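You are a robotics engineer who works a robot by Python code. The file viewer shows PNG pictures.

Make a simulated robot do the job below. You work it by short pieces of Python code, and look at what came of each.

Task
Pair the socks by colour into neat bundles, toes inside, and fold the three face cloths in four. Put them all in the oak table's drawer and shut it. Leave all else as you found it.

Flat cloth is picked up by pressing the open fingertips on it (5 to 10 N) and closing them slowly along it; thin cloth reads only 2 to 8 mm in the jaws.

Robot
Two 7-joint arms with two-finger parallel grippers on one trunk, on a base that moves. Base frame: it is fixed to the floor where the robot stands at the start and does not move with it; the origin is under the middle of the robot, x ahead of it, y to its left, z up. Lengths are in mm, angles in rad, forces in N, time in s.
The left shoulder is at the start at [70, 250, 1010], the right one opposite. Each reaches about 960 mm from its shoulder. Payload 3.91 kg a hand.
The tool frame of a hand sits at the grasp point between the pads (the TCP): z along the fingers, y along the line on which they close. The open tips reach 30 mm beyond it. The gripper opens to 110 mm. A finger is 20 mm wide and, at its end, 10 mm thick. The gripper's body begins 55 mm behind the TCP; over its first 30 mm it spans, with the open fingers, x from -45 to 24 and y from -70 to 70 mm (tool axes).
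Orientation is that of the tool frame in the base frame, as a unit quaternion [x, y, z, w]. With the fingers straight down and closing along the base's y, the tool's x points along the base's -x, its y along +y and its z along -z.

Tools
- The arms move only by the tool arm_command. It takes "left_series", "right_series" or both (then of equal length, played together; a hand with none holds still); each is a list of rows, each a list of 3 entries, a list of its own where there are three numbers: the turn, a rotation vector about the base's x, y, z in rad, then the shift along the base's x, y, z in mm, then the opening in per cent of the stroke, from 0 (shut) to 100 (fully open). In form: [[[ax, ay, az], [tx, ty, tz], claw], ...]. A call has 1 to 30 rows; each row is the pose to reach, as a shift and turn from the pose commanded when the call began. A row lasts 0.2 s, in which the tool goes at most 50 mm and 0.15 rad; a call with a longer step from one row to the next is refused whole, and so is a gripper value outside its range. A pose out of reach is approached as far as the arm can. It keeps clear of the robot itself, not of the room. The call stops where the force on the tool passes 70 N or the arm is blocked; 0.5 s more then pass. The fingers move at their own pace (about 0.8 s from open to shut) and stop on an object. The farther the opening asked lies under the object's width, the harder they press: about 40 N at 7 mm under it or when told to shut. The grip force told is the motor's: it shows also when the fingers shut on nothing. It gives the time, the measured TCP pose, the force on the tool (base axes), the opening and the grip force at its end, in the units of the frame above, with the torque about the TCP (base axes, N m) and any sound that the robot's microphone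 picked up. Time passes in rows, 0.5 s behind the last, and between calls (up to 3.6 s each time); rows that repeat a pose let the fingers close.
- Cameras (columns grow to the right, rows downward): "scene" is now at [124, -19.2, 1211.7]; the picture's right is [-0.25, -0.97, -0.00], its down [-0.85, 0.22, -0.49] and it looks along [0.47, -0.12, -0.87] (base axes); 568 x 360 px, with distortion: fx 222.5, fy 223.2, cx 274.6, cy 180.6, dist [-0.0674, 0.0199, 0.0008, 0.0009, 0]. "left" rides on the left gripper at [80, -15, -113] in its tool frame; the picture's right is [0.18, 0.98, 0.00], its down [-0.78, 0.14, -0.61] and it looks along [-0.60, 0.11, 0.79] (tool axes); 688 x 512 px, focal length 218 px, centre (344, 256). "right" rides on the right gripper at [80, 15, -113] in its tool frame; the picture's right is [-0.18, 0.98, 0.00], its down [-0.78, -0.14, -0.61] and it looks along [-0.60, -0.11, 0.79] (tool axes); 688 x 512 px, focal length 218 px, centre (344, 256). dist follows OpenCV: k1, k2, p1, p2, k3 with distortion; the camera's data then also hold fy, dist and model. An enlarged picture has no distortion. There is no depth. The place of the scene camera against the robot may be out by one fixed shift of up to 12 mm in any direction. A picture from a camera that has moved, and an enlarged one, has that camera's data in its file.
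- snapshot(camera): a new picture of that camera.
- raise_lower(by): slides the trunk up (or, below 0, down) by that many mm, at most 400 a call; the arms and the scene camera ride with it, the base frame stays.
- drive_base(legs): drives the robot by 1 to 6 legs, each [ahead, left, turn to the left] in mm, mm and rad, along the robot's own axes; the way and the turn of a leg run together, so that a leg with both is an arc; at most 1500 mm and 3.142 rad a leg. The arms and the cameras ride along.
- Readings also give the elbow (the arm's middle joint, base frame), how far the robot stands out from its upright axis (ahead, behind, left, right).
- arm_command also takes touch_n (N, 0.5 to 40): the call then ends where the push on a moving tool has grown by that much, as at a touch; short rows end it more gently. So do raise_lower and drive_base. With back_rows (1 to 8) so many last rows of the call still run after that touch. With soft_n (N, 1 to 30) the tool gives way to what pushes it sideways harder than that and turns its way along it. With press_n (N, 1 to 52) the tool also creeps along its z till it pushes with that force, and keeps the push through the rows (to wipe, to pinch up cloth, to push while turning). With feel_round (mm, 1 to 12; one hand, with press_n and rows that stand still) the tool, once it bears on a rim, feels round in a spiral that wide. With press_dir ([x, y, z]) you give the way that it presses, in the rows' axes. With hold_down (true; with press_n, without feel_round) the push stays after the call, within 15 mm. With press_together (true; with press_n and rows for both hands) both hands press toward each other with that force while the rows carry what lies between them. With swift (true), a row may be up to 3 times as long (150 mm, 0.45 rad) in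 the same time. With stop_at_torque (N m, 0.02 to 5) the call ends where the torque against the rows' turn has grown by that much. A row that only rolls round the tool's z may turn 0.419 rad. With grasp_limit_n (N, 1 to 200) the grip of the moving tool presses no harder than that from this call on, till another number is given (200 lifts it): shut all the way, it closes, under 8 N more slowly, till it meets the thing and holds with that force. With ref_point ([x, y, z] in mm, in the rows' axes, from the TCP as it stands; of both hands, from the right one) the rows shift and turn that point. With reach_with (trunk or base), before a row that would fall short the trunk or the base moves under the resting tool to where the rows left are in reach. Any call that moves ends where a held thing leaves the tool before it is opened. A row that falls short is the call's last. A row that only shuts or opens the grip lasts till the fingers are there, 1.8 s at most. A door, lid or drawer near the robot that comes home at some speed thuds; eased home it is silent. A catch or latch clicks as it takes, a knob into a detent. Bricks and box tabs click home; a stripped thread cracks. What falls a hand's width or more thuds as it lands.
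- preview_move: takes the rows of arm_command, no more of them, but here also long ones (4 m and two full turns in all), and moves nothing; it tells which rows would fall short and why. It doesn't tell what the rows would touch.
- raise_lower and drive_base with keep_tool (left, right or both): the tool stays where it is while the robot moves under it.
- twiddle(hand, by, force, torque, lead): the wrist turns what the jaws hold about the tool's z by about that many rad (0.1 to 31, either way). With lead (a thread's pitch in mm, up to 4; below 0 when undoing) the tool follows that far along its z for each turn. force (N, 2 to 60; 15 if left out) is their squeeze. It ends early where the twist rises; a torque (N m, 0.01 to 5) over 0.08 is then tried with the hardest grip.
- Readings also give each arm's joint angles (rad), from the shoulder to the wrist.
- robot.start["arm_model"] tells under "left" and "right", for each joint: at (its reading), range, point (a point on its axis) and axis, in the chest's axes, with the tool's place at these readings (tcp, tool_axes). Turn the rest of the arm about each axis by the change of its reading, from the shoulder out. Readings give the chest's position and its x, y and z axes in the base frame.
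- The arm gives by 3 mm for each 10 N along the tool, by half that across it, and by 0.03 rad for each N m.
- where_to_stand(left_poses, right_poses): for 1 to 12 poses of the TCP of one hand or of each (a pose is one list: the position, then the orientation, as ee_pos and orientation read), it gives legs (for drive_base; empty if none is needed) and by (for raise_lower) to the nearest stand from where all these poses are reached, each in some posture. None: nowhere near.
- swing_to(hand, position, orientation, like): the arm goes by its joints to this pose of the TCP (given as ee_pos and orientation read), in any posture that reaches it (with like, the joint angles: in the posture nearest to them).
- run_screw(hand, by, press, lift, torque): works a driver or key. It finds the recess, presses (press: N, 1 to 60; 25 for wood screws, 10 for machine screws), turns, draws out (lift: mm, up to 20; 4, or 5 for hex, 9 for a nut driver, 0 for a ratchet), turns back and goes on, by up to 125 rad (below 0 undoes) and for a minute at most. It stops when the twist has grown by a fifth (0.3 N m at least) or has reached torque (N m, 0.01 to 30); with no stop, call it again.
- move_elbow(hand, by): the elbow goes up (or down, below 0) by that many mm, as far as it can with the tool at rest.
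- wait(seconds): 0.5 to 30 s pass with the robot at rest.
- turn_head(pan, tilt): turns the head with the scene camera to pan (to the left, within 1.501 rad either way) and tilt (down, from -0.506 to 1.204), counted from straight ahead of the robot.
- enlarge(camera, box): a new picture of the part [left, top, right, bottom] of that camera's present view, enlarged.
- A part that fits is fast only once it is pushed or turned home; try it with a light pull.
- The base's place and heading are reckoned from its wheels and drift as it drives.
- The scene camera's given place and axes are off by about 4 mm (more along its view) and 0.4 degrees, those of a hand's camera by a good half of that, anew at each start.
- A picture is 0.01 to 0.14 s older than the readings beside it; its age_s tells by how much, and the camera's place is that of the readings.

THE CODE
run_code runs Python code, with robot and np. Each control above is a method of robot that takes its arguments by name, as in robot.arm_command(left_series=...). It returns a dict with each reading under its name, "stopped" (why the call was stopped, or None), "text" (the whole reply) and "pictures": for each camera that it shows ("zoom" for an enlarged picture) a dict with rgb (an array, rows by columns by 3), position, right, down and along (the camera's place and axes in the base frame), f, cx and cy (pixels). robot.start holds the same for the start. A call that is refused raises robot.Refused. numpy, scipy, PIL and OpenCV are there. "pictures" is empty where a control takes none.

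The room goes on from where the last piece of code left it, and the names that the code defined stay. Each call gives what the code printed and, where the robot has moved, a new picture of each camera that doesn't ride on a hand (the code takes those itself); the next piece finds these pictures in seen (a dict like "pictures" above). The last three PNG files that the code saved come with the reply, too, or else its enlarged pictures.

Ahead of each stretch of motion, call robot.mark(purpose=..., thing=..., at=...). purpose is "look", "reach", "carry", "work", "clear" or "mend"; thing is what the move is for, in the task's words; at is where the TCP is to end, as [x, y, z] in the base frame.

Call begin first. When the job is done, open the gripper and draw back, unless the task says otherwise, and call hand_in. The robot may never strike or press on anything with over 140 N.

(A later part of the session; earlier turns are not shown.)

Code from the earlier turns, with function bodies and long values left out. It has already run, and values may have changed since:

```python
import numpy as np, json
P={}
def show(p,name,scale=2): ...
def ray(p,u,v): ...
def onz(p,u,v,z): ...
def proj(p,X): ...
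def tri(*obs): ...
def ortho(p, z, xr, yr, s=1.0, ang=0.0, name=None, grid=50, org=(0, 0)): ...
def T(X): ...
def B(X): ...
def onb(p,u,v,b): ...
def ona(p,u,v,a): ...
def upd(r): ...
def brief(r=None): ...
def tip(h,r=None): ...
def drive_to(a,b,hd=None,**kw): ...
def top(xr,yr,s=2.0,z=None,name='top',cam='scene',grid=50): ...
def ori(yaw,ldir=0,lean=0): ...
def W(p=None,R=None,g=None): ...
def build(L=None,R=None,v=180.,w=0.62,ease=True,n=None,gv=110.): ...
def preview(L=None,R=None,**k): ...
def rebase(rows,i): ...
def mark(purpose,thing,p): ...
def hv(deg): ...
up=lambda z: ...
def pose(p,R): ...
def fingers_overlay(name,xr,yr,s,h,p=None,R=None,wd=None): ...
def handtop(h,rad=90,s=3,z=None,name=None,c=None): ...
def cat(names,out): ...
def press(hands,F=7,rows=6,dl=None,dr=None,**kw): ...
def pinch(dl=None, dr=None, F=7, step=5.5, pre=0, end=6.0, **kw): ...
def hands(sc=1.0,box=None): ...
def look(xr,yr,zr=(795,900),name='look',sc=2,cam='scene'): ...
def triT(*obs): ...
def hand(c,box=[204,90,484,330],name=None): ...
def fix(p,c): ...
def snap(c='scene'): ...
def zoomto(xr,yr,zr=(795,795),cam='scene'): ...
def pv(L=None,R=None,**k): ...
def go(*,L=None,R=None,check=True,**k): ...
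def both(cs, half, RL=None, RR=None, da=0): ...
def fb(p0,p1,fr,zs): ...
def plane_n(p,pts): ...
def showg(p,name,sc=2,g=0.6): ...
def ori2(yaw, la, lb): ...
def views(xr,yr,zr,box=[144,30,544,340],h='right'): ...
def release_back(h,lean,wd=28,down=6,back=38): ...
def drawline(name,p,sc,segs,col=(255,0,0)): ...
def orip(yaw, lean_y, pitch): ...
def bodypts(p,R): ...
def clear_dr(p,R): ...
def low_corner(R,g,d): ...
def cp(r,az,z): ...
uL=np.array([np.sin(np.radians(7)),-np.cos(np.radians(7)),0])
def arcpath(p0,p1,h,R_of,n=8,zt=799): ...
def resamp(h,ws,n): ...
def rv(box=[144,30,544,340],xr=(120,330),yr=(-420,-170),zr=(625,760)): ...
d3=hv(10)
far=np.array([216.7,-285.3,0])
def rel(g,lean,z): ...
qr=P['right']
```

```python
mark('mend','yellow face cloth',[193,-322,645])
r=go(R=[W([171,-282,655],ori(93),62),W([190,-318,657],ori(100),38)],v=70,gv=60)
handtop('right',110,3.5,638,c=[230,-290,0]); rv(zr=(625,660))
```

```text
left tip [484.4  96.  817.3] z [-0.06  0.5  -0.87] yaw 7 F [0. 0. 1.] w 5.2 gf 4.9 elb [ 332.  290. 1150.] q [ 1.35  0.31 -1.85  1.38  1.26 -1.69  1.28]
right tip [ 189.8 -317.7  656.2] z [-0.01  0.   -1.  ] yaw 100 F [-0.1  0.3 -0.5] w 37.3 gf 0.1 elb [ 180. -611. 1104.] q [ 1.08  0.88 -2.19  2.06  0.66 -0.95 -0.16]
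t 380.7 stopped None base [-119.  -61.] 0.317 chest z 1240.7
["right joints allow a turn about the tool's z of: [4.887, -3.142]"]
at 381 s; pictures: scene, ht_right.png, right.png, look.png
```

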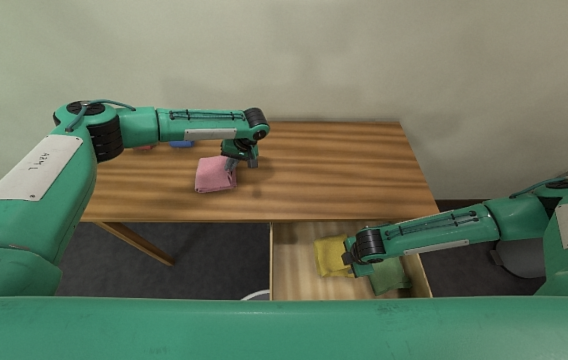

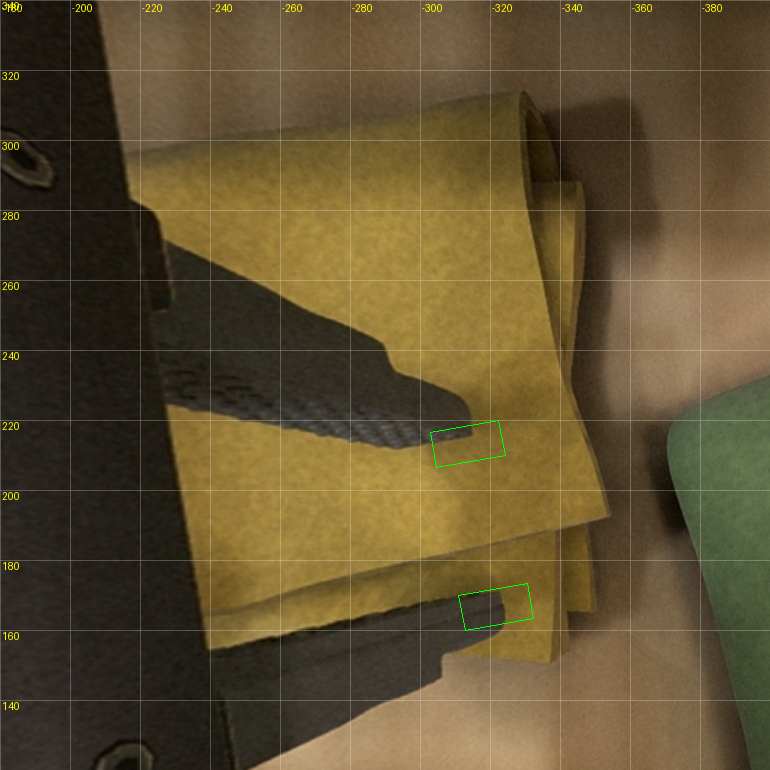

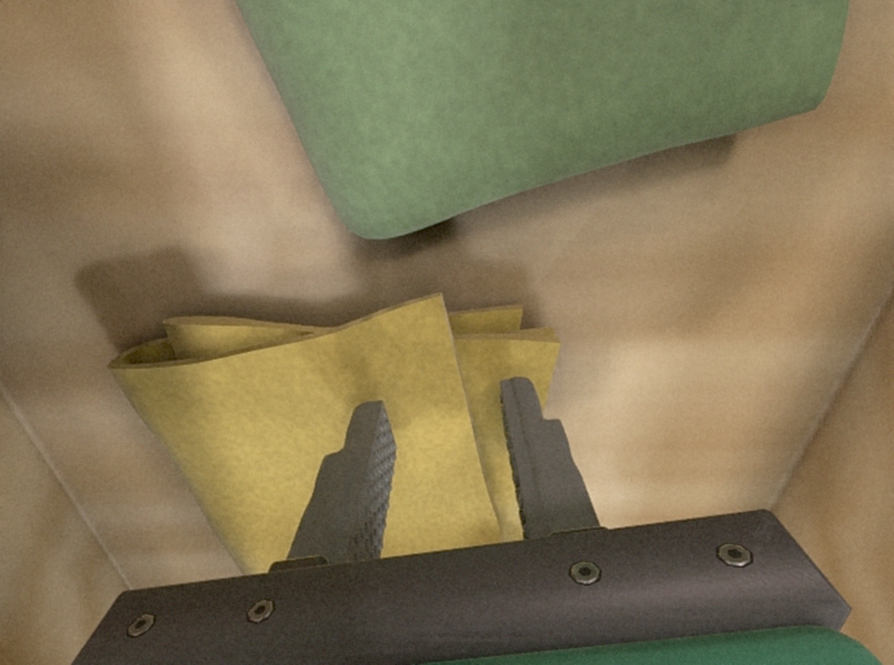

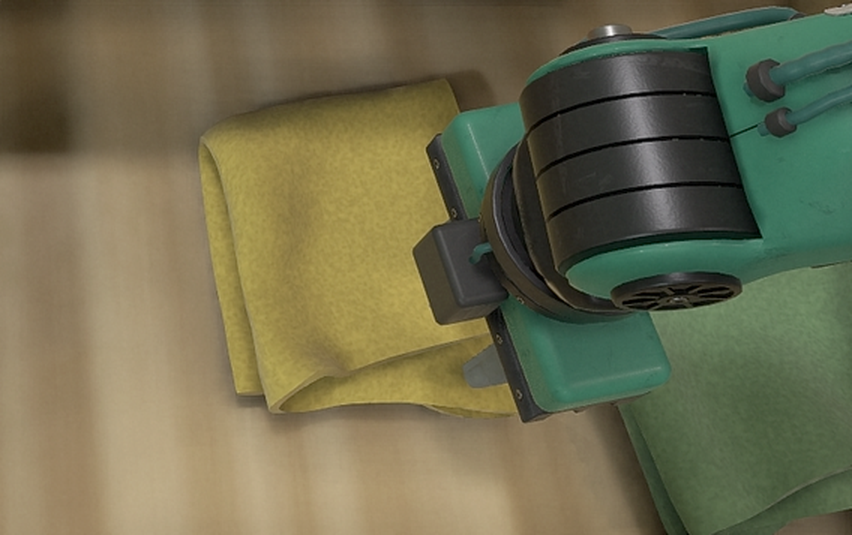

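```python
Rq=ori(100,190,3.5); c0=np.array([192,-317.5,640.3]); farq=c0+d3*19; 
r=go(R=[W(c0,Rq,38)],v=50,quiet=True)
print(T(r['right_force']))
rv(box=[244,110,444,310],zr=(625,660))
```

```text
[0.12775536 1.01177002 1.4       ]
at 382 s; pictures: scene, right.png, look.png
```

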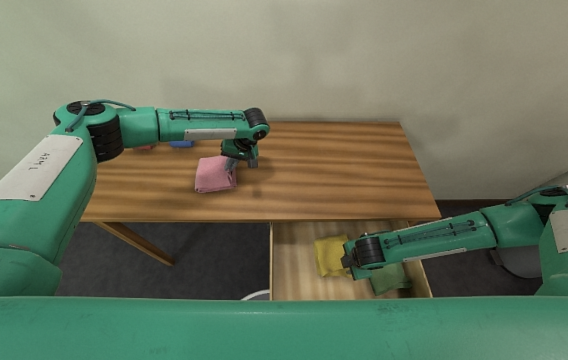

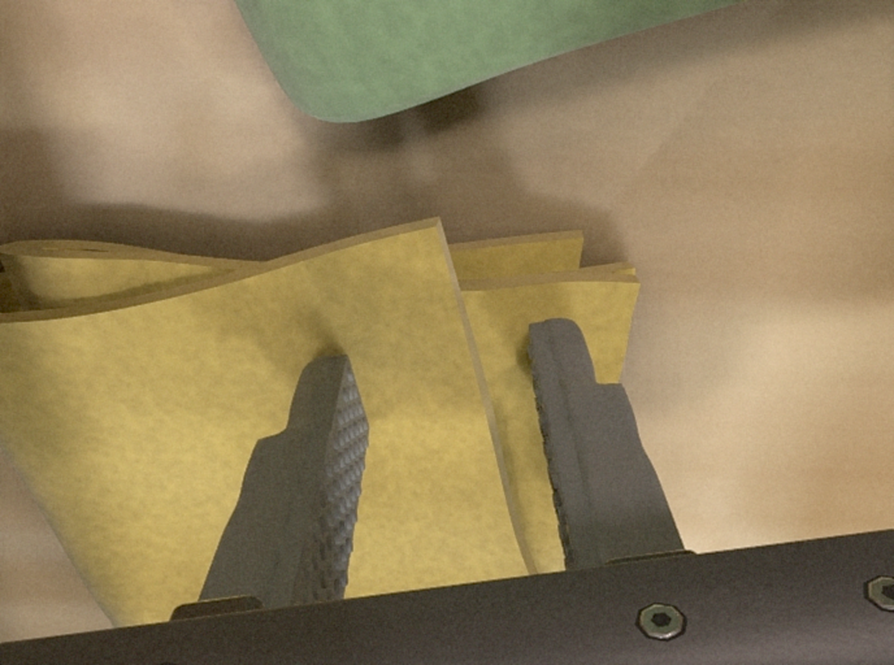

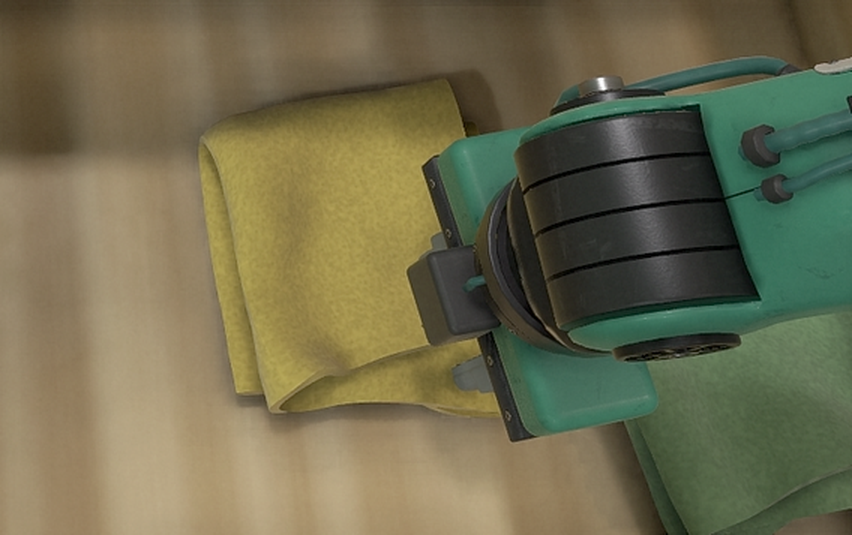

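```python
def atq(g,lean,z): 
    p=farq-d3*max(g,4)/2; p[2]=z; return W(p,ori(100,190,lean),g)
r=go(R=[atq(31,1.5,641.0),atq(13,1.5,641.2),atq(0,1.5,641.4)],v=40,gv=28,ease=False,hold=1)
rv(box=[244,110,444,310],zr=(625,660))
```

```text
left tip [484.3  96.  817.3] z [-0.06  0.5  -0.87] yaw 7 F [0.  0.  0.9] w 5.2 gf 5.1 elb [ 332.  290. 1150.] q [ 1.35  0.31 -1.85  1.38  1.26 -1.69  1.28]
right tip [ 209.3 -314.2  640.7] z [ 0.02  0.01 -1.  ] yaw 100 F [-1.7  0.3  2.1] w 5.0 gf 5.0 elb [ 186. -602. 1096.] q [ 1.06  0.85 -2.17  1.99  0.66 -0.92 -0.17]
t 383.7 stopped None base [-119.  -61.] 0.317 chest z 1240.7
["right joints allow a turn about the tool's z of: [4.887, -3.142]"]
at 384 s; pictures: scene, right.png, look.png
```

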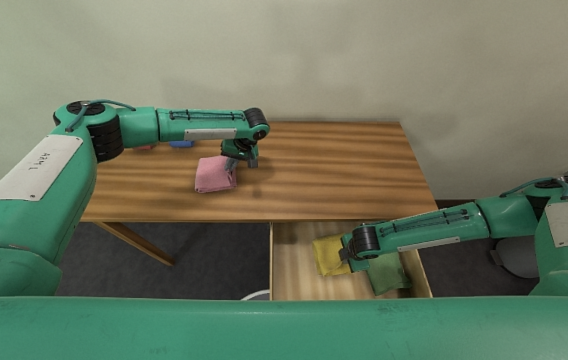

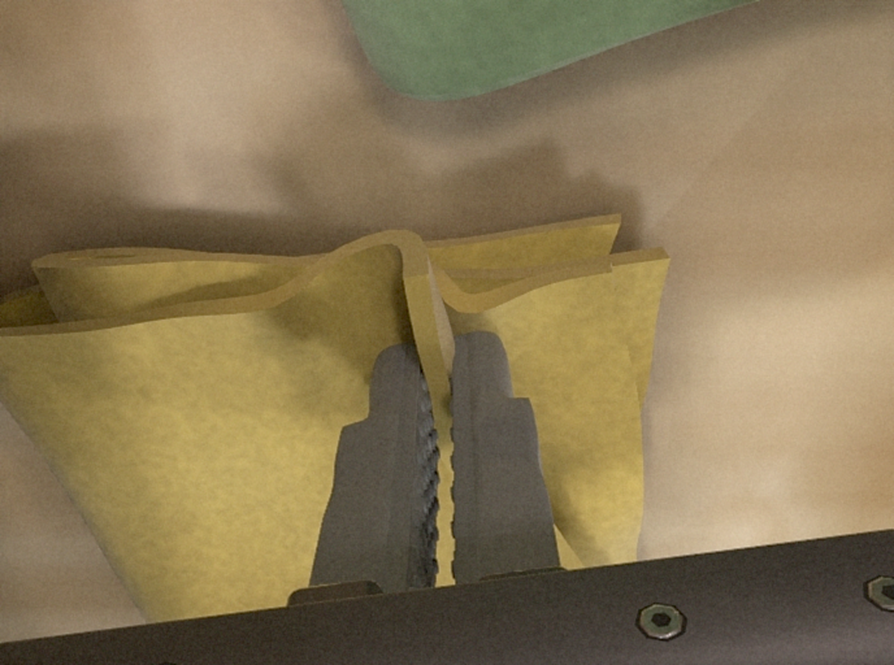

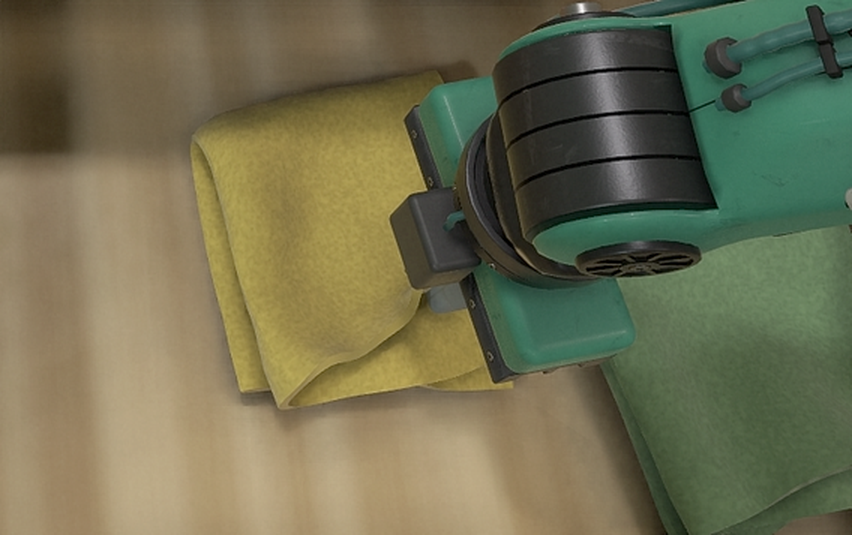

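```python
r=go(R=[W([206,-312.5,660],ori(99,190,3),0),W([187,-303.5,662],ori(93,183,4),0),W([186,-303.5,645],ori(92,182,2),0)],v=50)
handtop('right',110,3.5,638,c=[230,-290,0]); rv(zr=(625,660))
```

```text
left tip [484.3  96.  817.4] z [-0.06  0.5  -0.87] yaw 7 F [-0.1  0.   0.9] w 5.2 gf 4.2 elb [ 332.  290. 1150.] q [ 1.35  0.31 -1.85  1.38  1.26 -1.69  1.28]
right tip [ 185.4 -303.1  644.9] z [ 0.05  0.   -1.  ] yaw 92 F [0.  0.7 0.2] w 2.8 gf 39.5 elb [ 174. -604. 1082.] q [ 0.99  0.86 -2.14  2.05  0.55 -1.    0.04]
t 386.0 stopped None base [-119.  -61.] 0.317 chest z 1240.2
["right joints allow a turn about the tool's z of: [4.712, -3.316]"]
at 386 s; pictures: scene, ht_right.png, right.png, look.png
```

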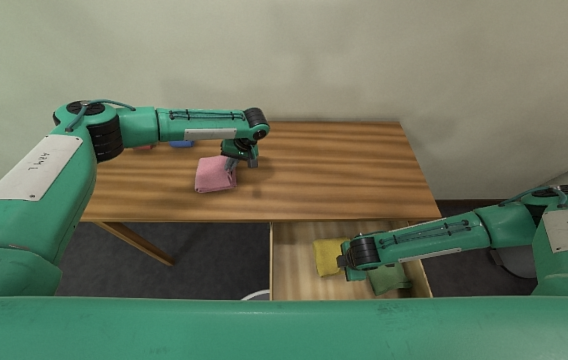

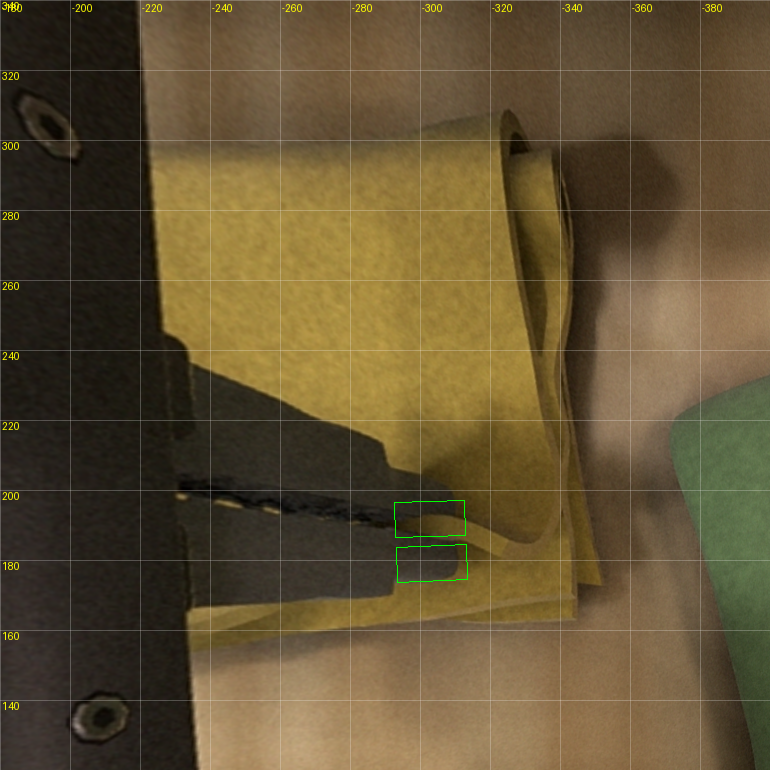

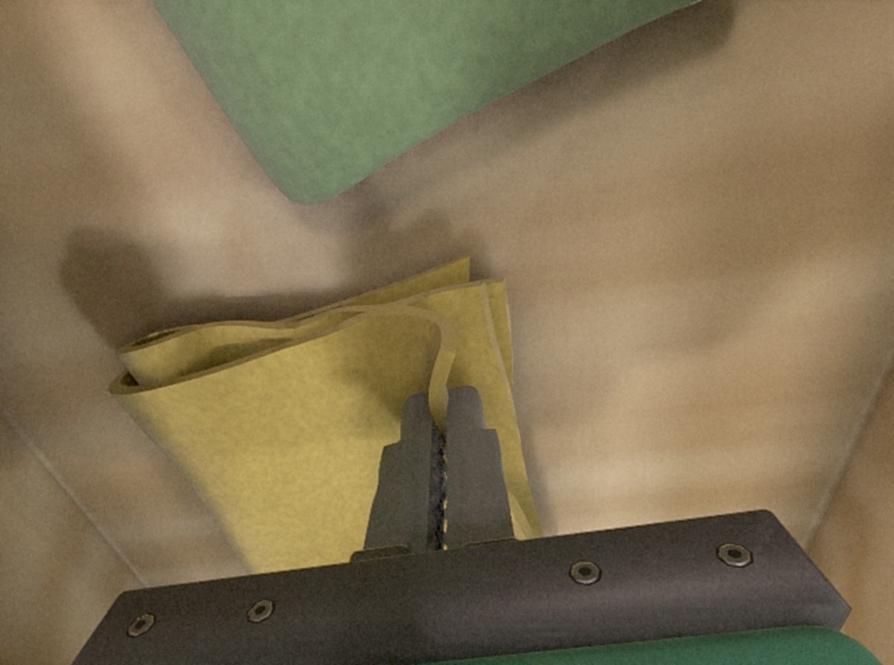

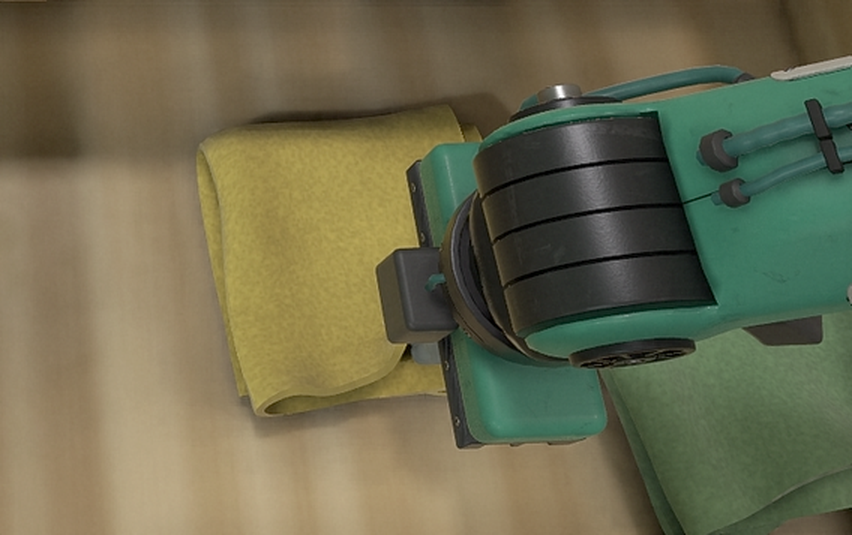

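```python
P['left']=robot.enlarge(camera='left',box=[264,110,444,290])['pictures']['zoom']; showg(P['left'],'left',1.4,0.7)
mark('clear','yellow face cloth',[175,-440,850])
r=go(R=[W([166,-303.8,644.5],ori(92,182,0),44),W([168,-308,690],ori(91),48),W([172,-370,790],ori(90),48),W([175,-440,850],ori(90),40)],v=170,gv=60)
top((30,330),(-560,-30),1.8,640,'ts',cam='scene',grid=20)
top((30,330),(-560,-30),1.8,640,'tr',cam='right',grid=20)
```

```text
left tip [484.4  96.  817.2] z [-0.07  0.5  -0.87] yaw 7 F [0.  0.  0.9] w 5.2 gf 4.9 elb [ 332.  290. 1150.] q [ 1.35  0.31 -1.85  1.38  1.26 -1.69  1.28]
right tip [ 175.5 -440.7  850. ] z [-0. -0. -1.] yaw 90 F [ 0.1  0.4 -0.9] w 40.8 gf 0.2 elb [ -26. -711. 1227.] q [ 1.41  1.55 -2.06  2.43  1.04 -1.17 -0.58]
t 389.1 stopped None base [-119.  -61.] 0.317 chest z 1239.7
["right joints allow a turn about the tool's z of: [3.491, -2.269]"]
at 389 s; pictures: scene, left.png, ts.png, tr.png
```

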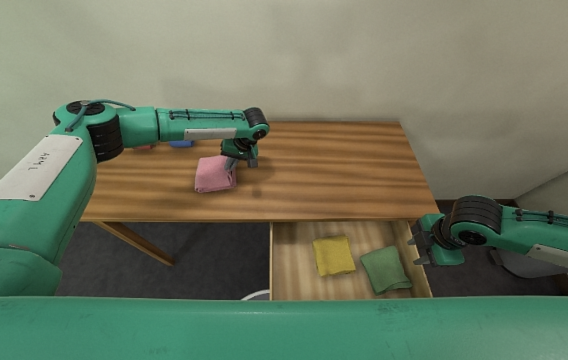

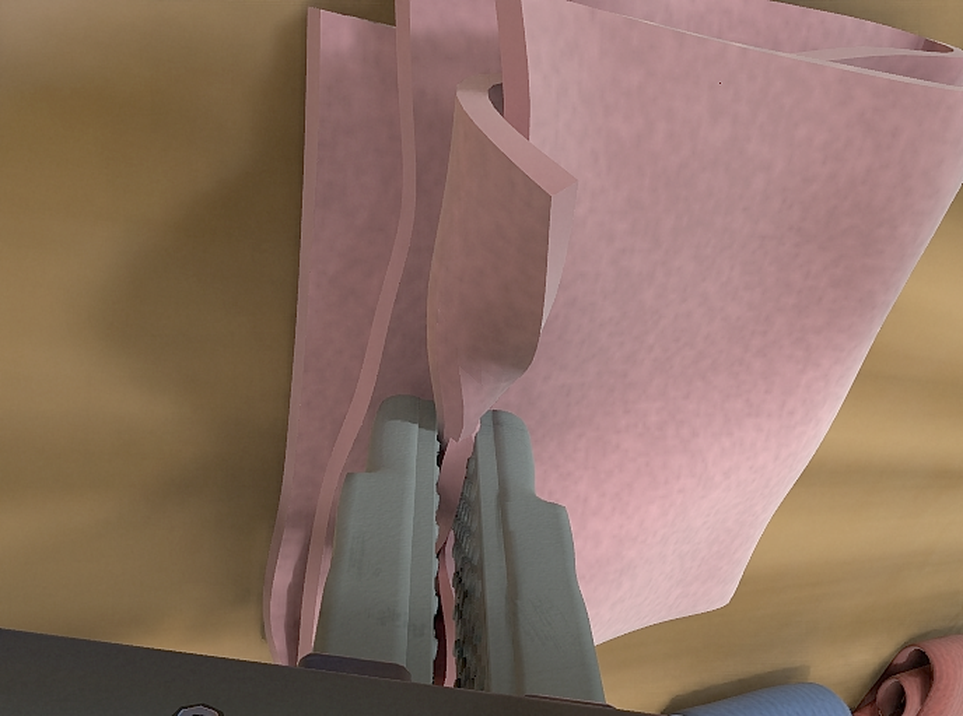

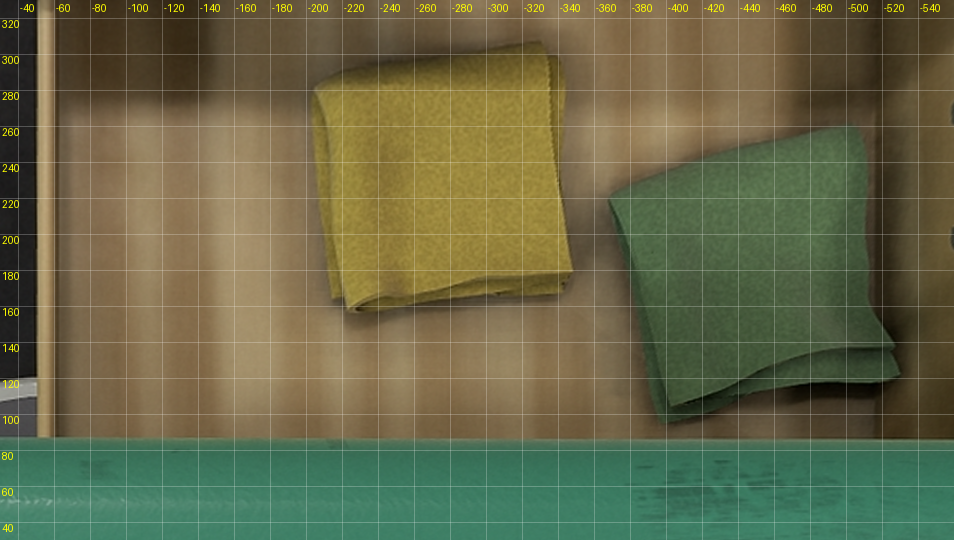

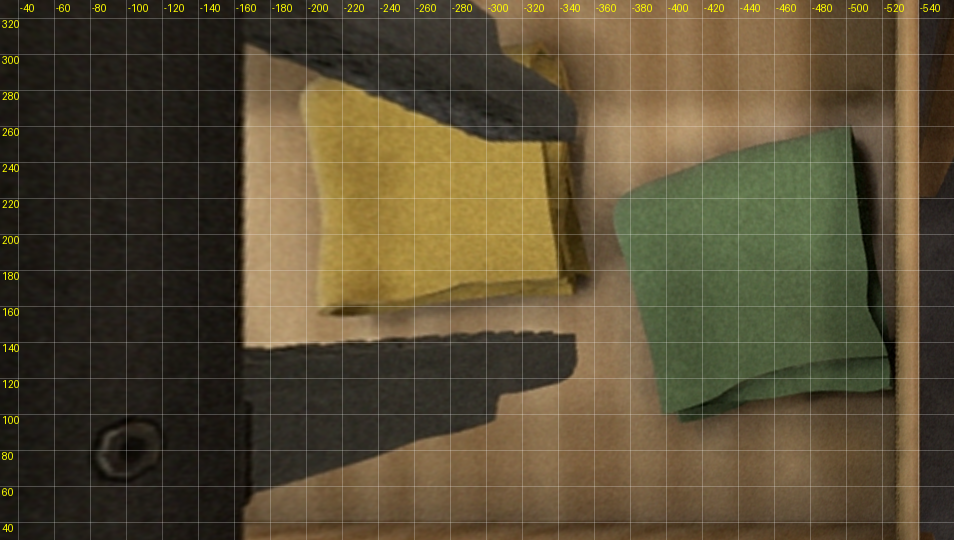

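```python
mark('reach','pink face cloth',[486,89,810])
r=go(L=[W([485,91,823],ori(7,277,25),24),W([486,87,828],ori(7,277,15),56)],v=50,gv=55)
top((330,600),(10,300),2.4,806,'tp',grid=20)
P['left']=robot.enlarge(camera='left',box=[144,30,544,340])['pictures']['zoom']; showg(P['left'],'left',1.3,0.8)
handtop('left',100,4,806,c=[470,120,0])
```

```text
left tip [485.9  86.6 827.8] z [-0.03  0.26 -0.97] yaw 7 F [-0.   0.2  0.1] w 56.2 gf 0.1 elb [ 315.  340. 1151.] q [ 1.34  0.44 -1.75  1.5   1.28 -1.53  1.25]
right tip [ 175.4 -440.7  849.6] z [-0. -0. -1.] yaw 90 F [-0.1  0.3 -0.9] w 40.8 gf 0.1 elb [ -26. -711. 1227.] q [ 1.41  1.55 -2.07  2.43  1.04 -1.17 -0.58]
t 390.9 stopped None base [-119.  -61.] 0.317 chest z 1239.7
["left joints allow a turn about the tool's z of: [4.189, -1.745]"]
at 391 s; pictures: scene, tp.png, left.png, ht_left.png
```

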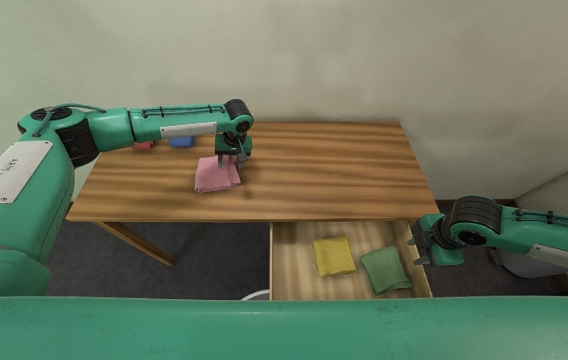

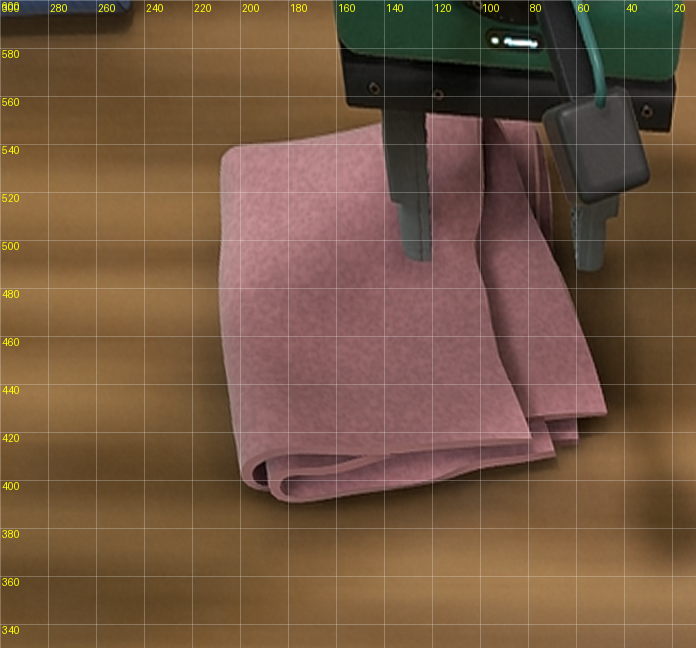

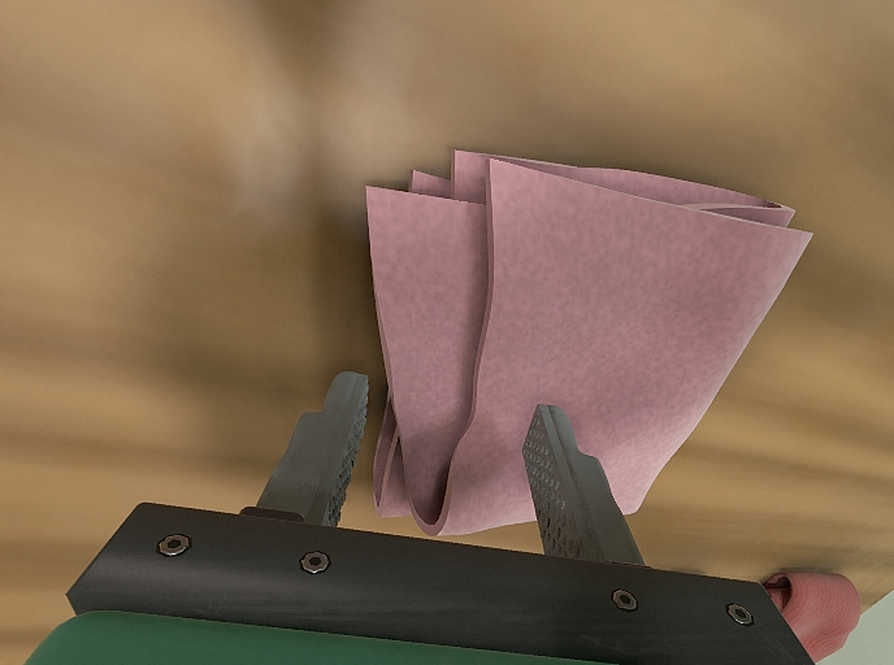

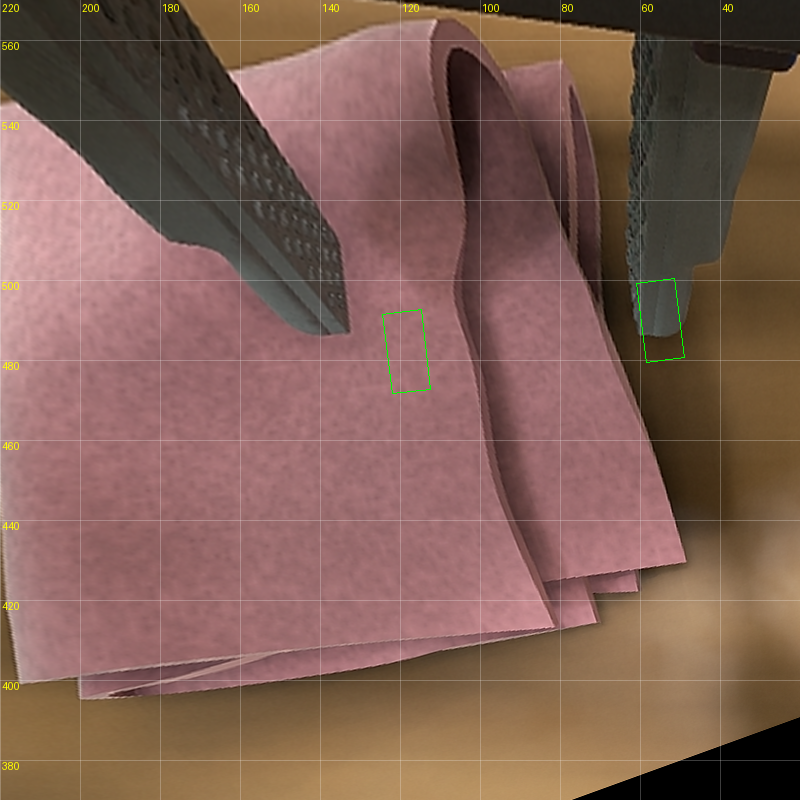

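```python
I0=np.array([477.,125,0])
def pk(g,lean,z=None):
    c=I0+uL*max(g,10)/2*np.cos(np.radians(lean)); c[2]=798+(g/2+10)*np.sin(np.radians(lean)) if z is None else z
    return W(c,ori(7,277,lean),g)
w0=pk(67,11.5); mark('reach','pink face cloth',w0[0])
r=go(L=[W(w0[0]+[0,0,17],w0[1],67),W(w0[0]+[0,0,2],w0[1],67)],v=50,gv=55,quiet=True)
r=press(('left',),7,4,press_dir=[0,0,-1])
dz=tip('left')[0][2]-w0[0][2]; print('dz',dz)
P['left']=robot.enlarge(camera='left',box=[204,70,484,320])['pictures']['zoom']; showg(P['left'],'left',1.3,0.8)
```

```text
left tip [481.1  93.2 806.8] z [-0.02  0.2  -0.98] yaw 7 F [-0.7  1.   6. ] w 67.1 gf 0.1 elb [ 305.  354. 1138.] q [ 1.3   0.48 -1.74  1.51  1.26 -1.46  1.23]
right tip [ 175.  -440.6  849.8] z [-0. -0. -1.] yaw 90 F [-0.3  0.7 -0.8] w 40.8 gf 0.1 elb [ -25. -711. 1227.] q [ 1.41  1.55 -2.07  2.43  1.04 -1.17 -0.58]
t 393.1 stopped None base [-119.  -61.] 0.317 chest z 1239.9
["left joints allow a turn about the tool's z of: [4.189, -2.269]"]
dz 0.14485105567609935
at 393 s; pictures: scene, left.png
```

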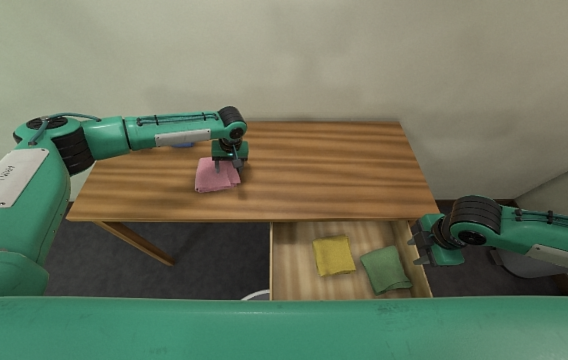

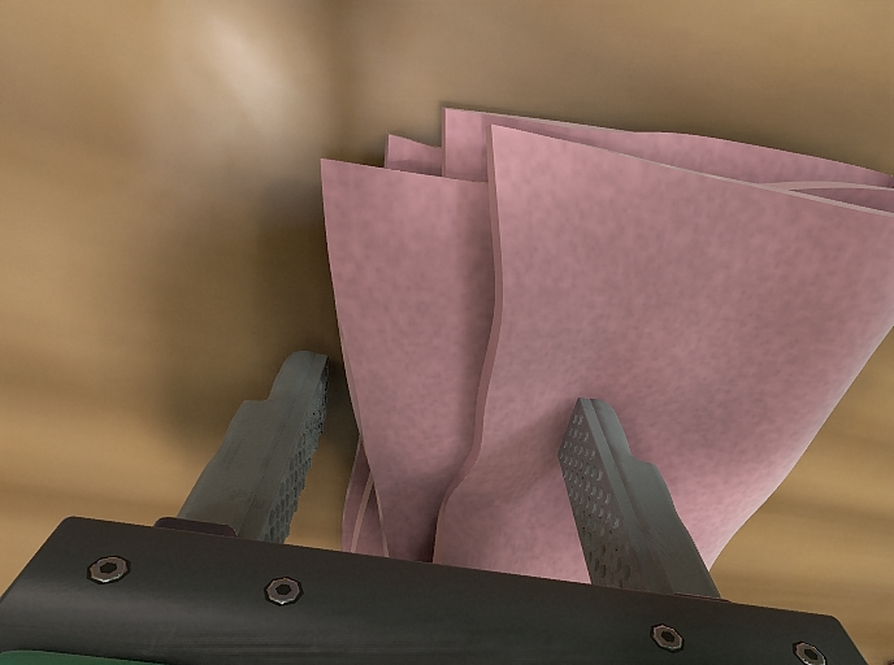

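```python
path=[pk(58,11.7),pk(46,13.8),pk(35,17),pk(24,19,807.2),pk(13,19,808.9),pk(0,19,809.4)]
r=go(L=path,v=40,w=0.3,gv=28,ease=False,hold=2,press_n=7,press_dir=[0,0,-1])
top((330,600),(10,300),2.4,806,'tp',grid=20)
P['left']=robot.enlarge(camera='left',box=[234,100,454,310])['pictures']['zoom']; showg(P['left'],'left',1.3,0.8)
```

```text
left tip [478.1 118.6 812. ] z [-0.04  0.32 -0.95] yaw 7 F [-0.4 -0.8  8.5] w 12.4 gf 37.6 elb [ 309.  351. 1144.] q [ 1.32  0.47 -1.77  1.51  1.24 -1.56  1.24]
right tip [ 175.1 -440.6  849.8] z [-0. -0. -1.] yaw 90 F [-0.2  0.6 -0.7] w 40.8 gf 0.1 elb [ -25. -711. 1226.] q [ 1.41  1.55 -2.07  2.43  1.04 -1.17 -0.58]
t 396.3 stopped None base [-119.  -61.] 0.317 chest z 1239.8
["left joints allow a turn about the tool's z of: [4.189, -2.094]"]
at 396 s; pictures: scene, tp.png, left.png
```

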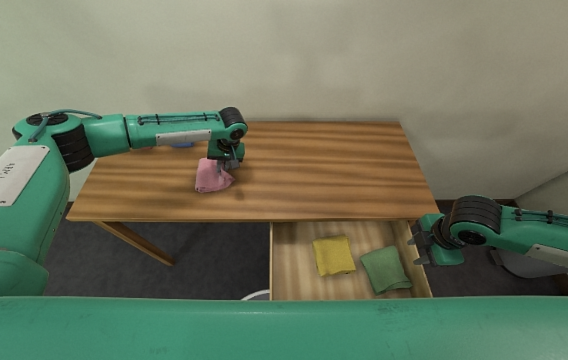

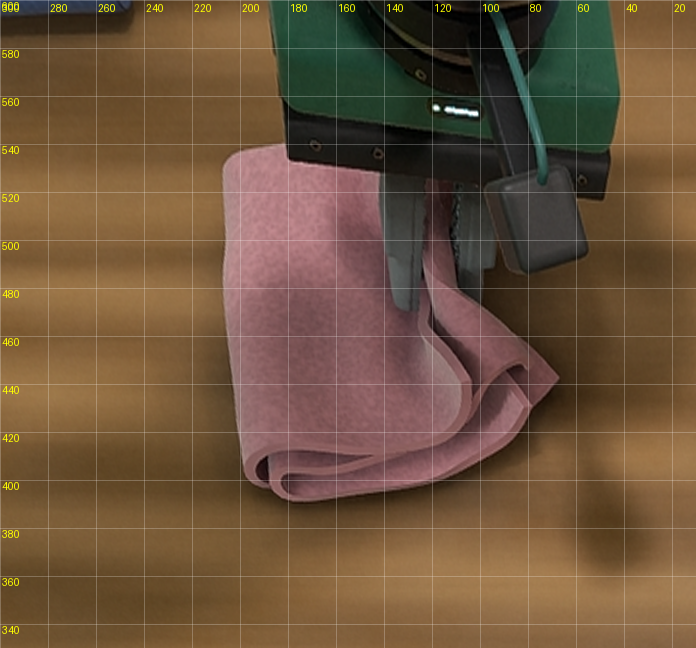

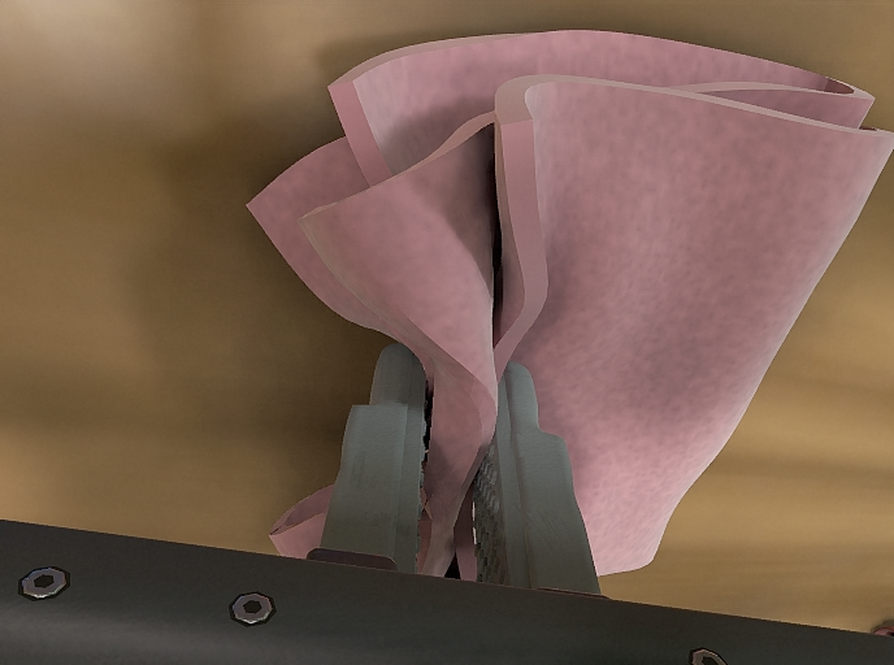

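```python
def oL(yaw,lean): return ori(yaw,270+yaw,lean)
mark('carry','pink face cloth',[205,-137,654])
path=[W([477,123,842],oL(7,23),0),W([473,138,882],oL(2,24),0),W([452,132,916],oL(-16,21),0),W([388,35,926],oL(-50,19),0),W([300,-100,916],oL(-82,17),0),W([256,-143,888],oL(-90,17),0),W([256,-144,825],oL(-90,26),0)]
r=go(L=path,v=170)
def lv(box=[144,30,544,340],xr=(120,330),yr=(-230,-40),zr=(625,760),rc=True):
    P['left']=robot.enlarge(camera='left',box=box)['pictures']['zoom']; showg(P['left'],'left',1.3,0.7)
    P['a']=zoomto(xr,yr,zr); showg(P['a'],'look',1.5,0.8)
    if rc:
        P['right']=zoomto(xr,yr,zr,cam='right'); showg(P['right'],'right',1.2,0.8)
lv(zr=(700,850))
```

```text
left tip [ 254.6 -142.6  821.6] z [ 0.43 -0.   -0.9 ] yaw -90 F [-0.1  0.4 -0.2] w 11.4 gf 34.0 elb [ 342.  158. 1140.] q [ 1.34 -0.03 -2.05  2.02  0.78 -1.53  0.67]
right tip [ 175.3 -440.7  849.7] z [-0. -0. -1.] yaw 90 F [-0.1  0.6 -0.7] w 40.8 gf 0.1 elb [ -24. -710. 1226.] q [ 1.41  1.55 -2.06  2.44  1.04 -1.17 -0.58]
t 400.8 stopped None base [-119.  -61.] 0.317 chest z 1239.5
["left joints allow a turn about the tool's z of: [2.269, -3.665]"]
at 402 s; pictures: scene, left.png, look.png, right.png
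```

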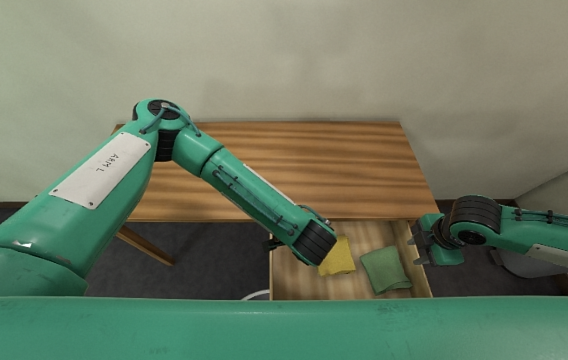

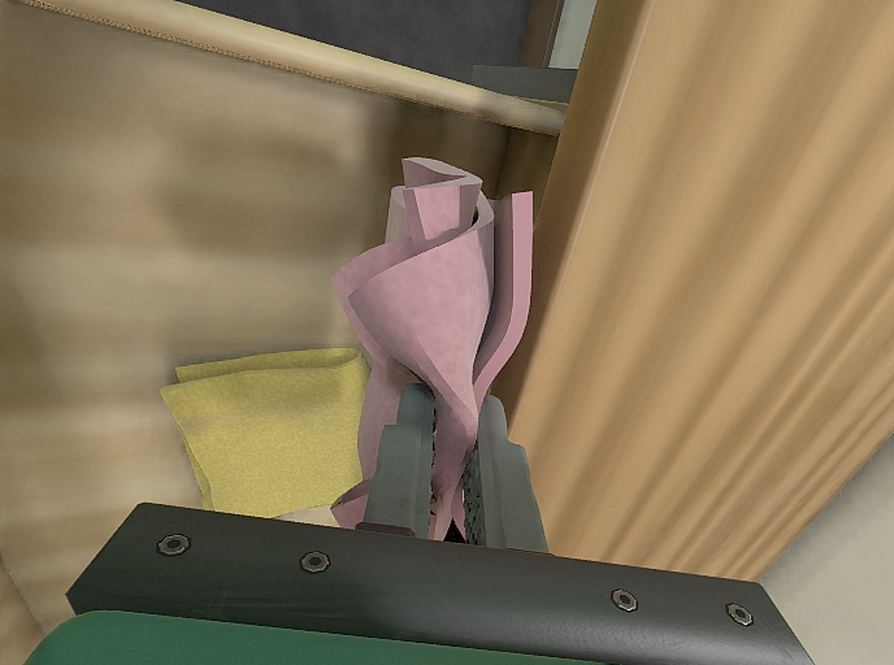

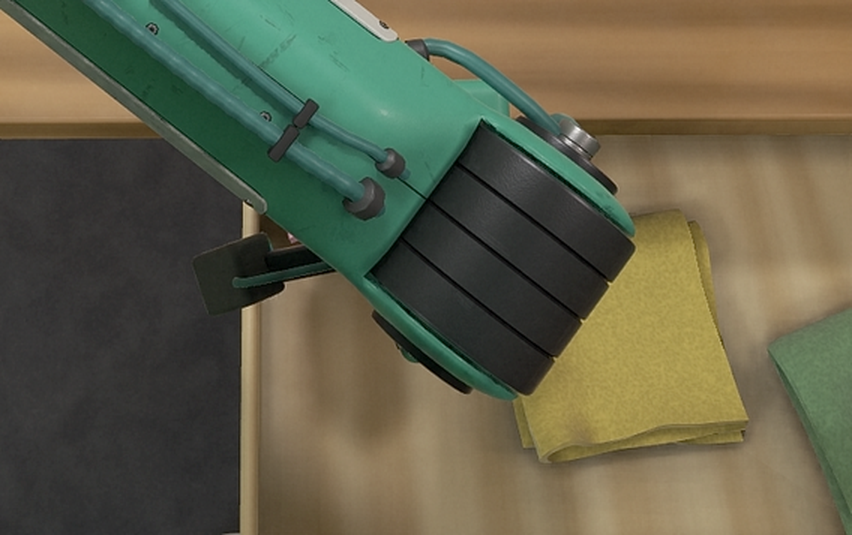

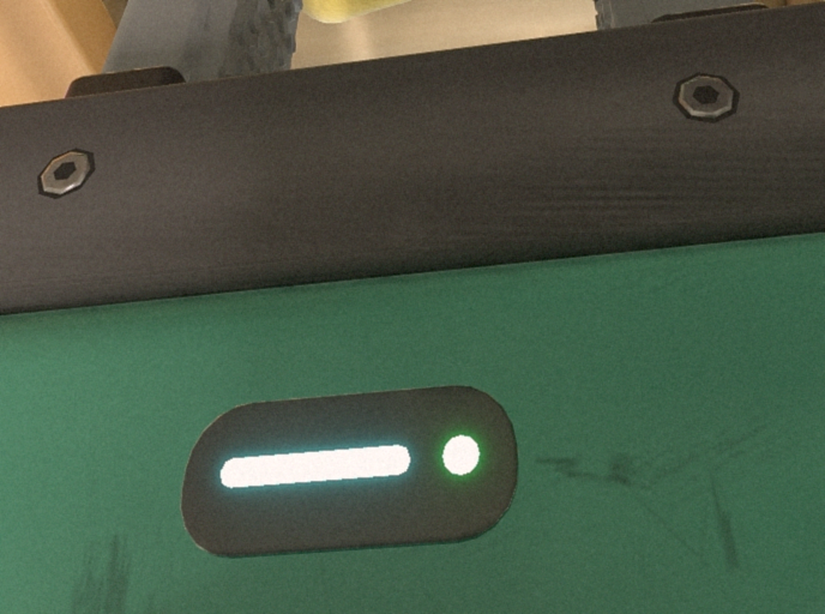

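```python
path=[W([270,-142,752],oL(-90,34),0),W([265,-140,716],oL(-90,35),0),W([244,-138,690],oL(-90,34),0),W([221,-137,668],oL(-90,31),0),W([208,-137,654],oL(-90,26),0)]
r=go(L=path,v=110)
lv(zr=(625,700),rc=False)
```

```text
left tip [ 208.6 -136.7  654.1] z [ 0.46 -0.   -0.89] yaw -90 F [0.3 0.4 0.2] w 11.3 gf 33.8 elb [ 278.  156. 1006.] q [ 0.97 -0.04 -2.22  1.74  0.41 -1.46  0.68]
right tip [ 175.2 -440.5  849.7] z [-0. -0. -1.] yaw 90 F [-0.4  0.4 -0.6] w 40.8 gf 0.0 elb [ -24. -710. 1227.] q [ 1.41  1.54 -2.07  2.43  1.04 -1.17 -0.58]
t 404.2 stopped None base [-119.  -61.] 0.317 chest z 1240.5
["left joints allow a turn about the tool's z of: [4.014, -3.665]"]
at 404 s; pictures: scene, left.png, look.png
```

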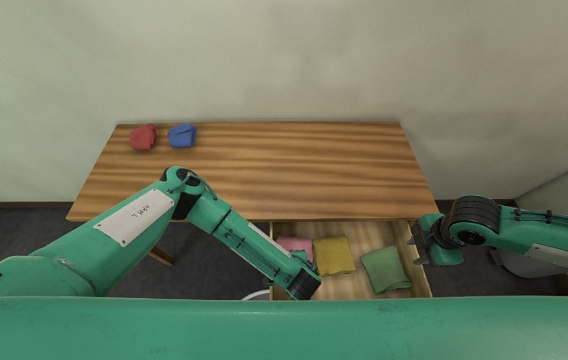

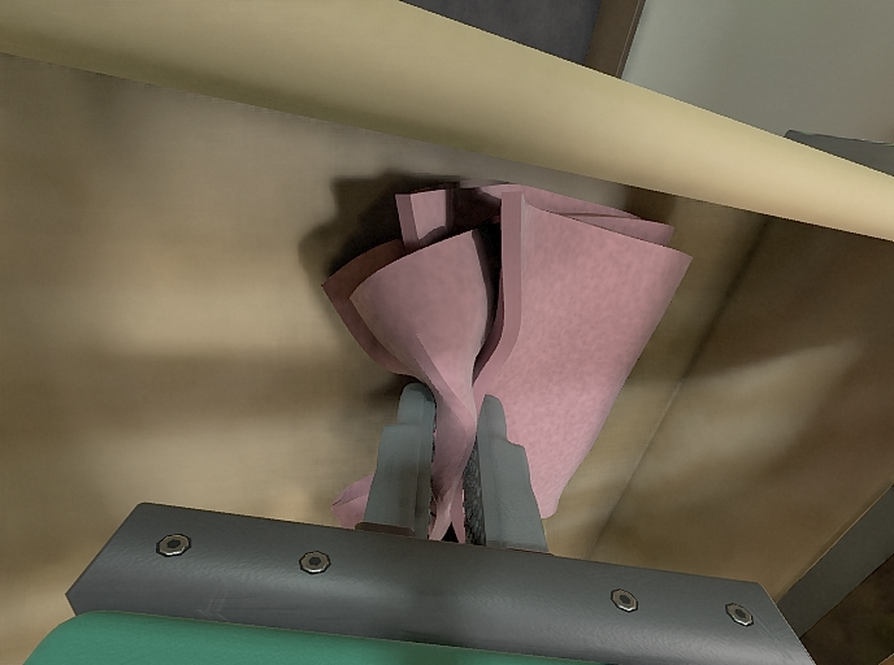

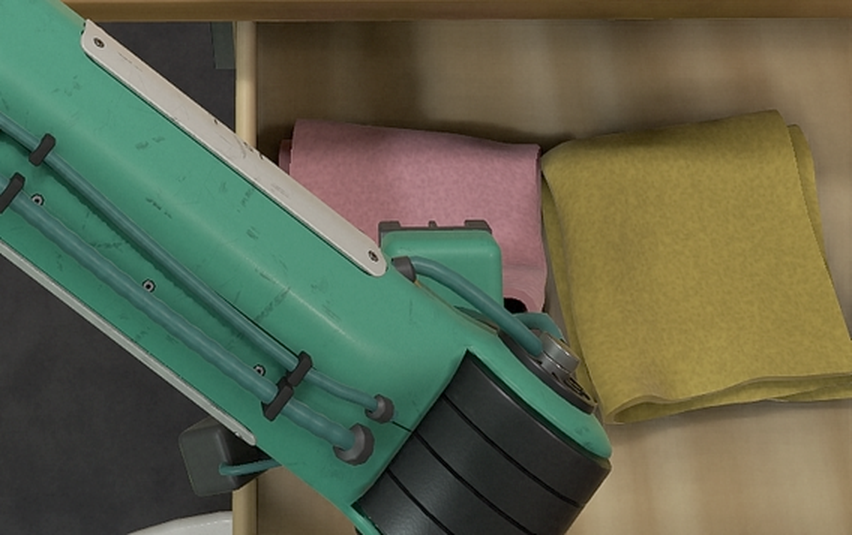

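```python
farp=np.array([213.7,-136.7,0])
def relp(g,lean,zf): return W(farp+[-g/2*np.cos(np.radians(lean)),0,zf-g/2*np.sin(np.radians(lean))],oL(-90,lean),g)
mark('clear','pink face cloth',[175,-137,644])
r=go(L=[relp(28,18,649),relp(52,10,647),relp(78,3,646)],v=45,gv=45)
lv(zr=(625,700),rc=False)
```

```text
left tip [ 174.9 -136.5  644.3] z [ 0.05  0.01 -1.  ] yaw -90 F [0.1 0.1 0.3] w 78.3 gf 0.1 elb [ 282.  184. 1009.] q [ 0.98  0.04 -2.09  1.7   0.81 -1.23  0.42]
right tip [ 175.3 -440.7  849.7] z [-0. -0. -1.] yaw 90 F [-0.5  0.3 -0.6] w 40.8 gf 0.1 elb [ -24. -710. 1227.] q [ 1.41  1.54 -2.07  2.43  1.04 -1.17 -0.58]
t 406.8 stopped None base [-119.  -61.] 0.317 chest z 1240.6
["left joints allow a turn about the tool's z of: [3.84, -3.84]"]
at 407 s; pictures: scene, left.png, look.png
```

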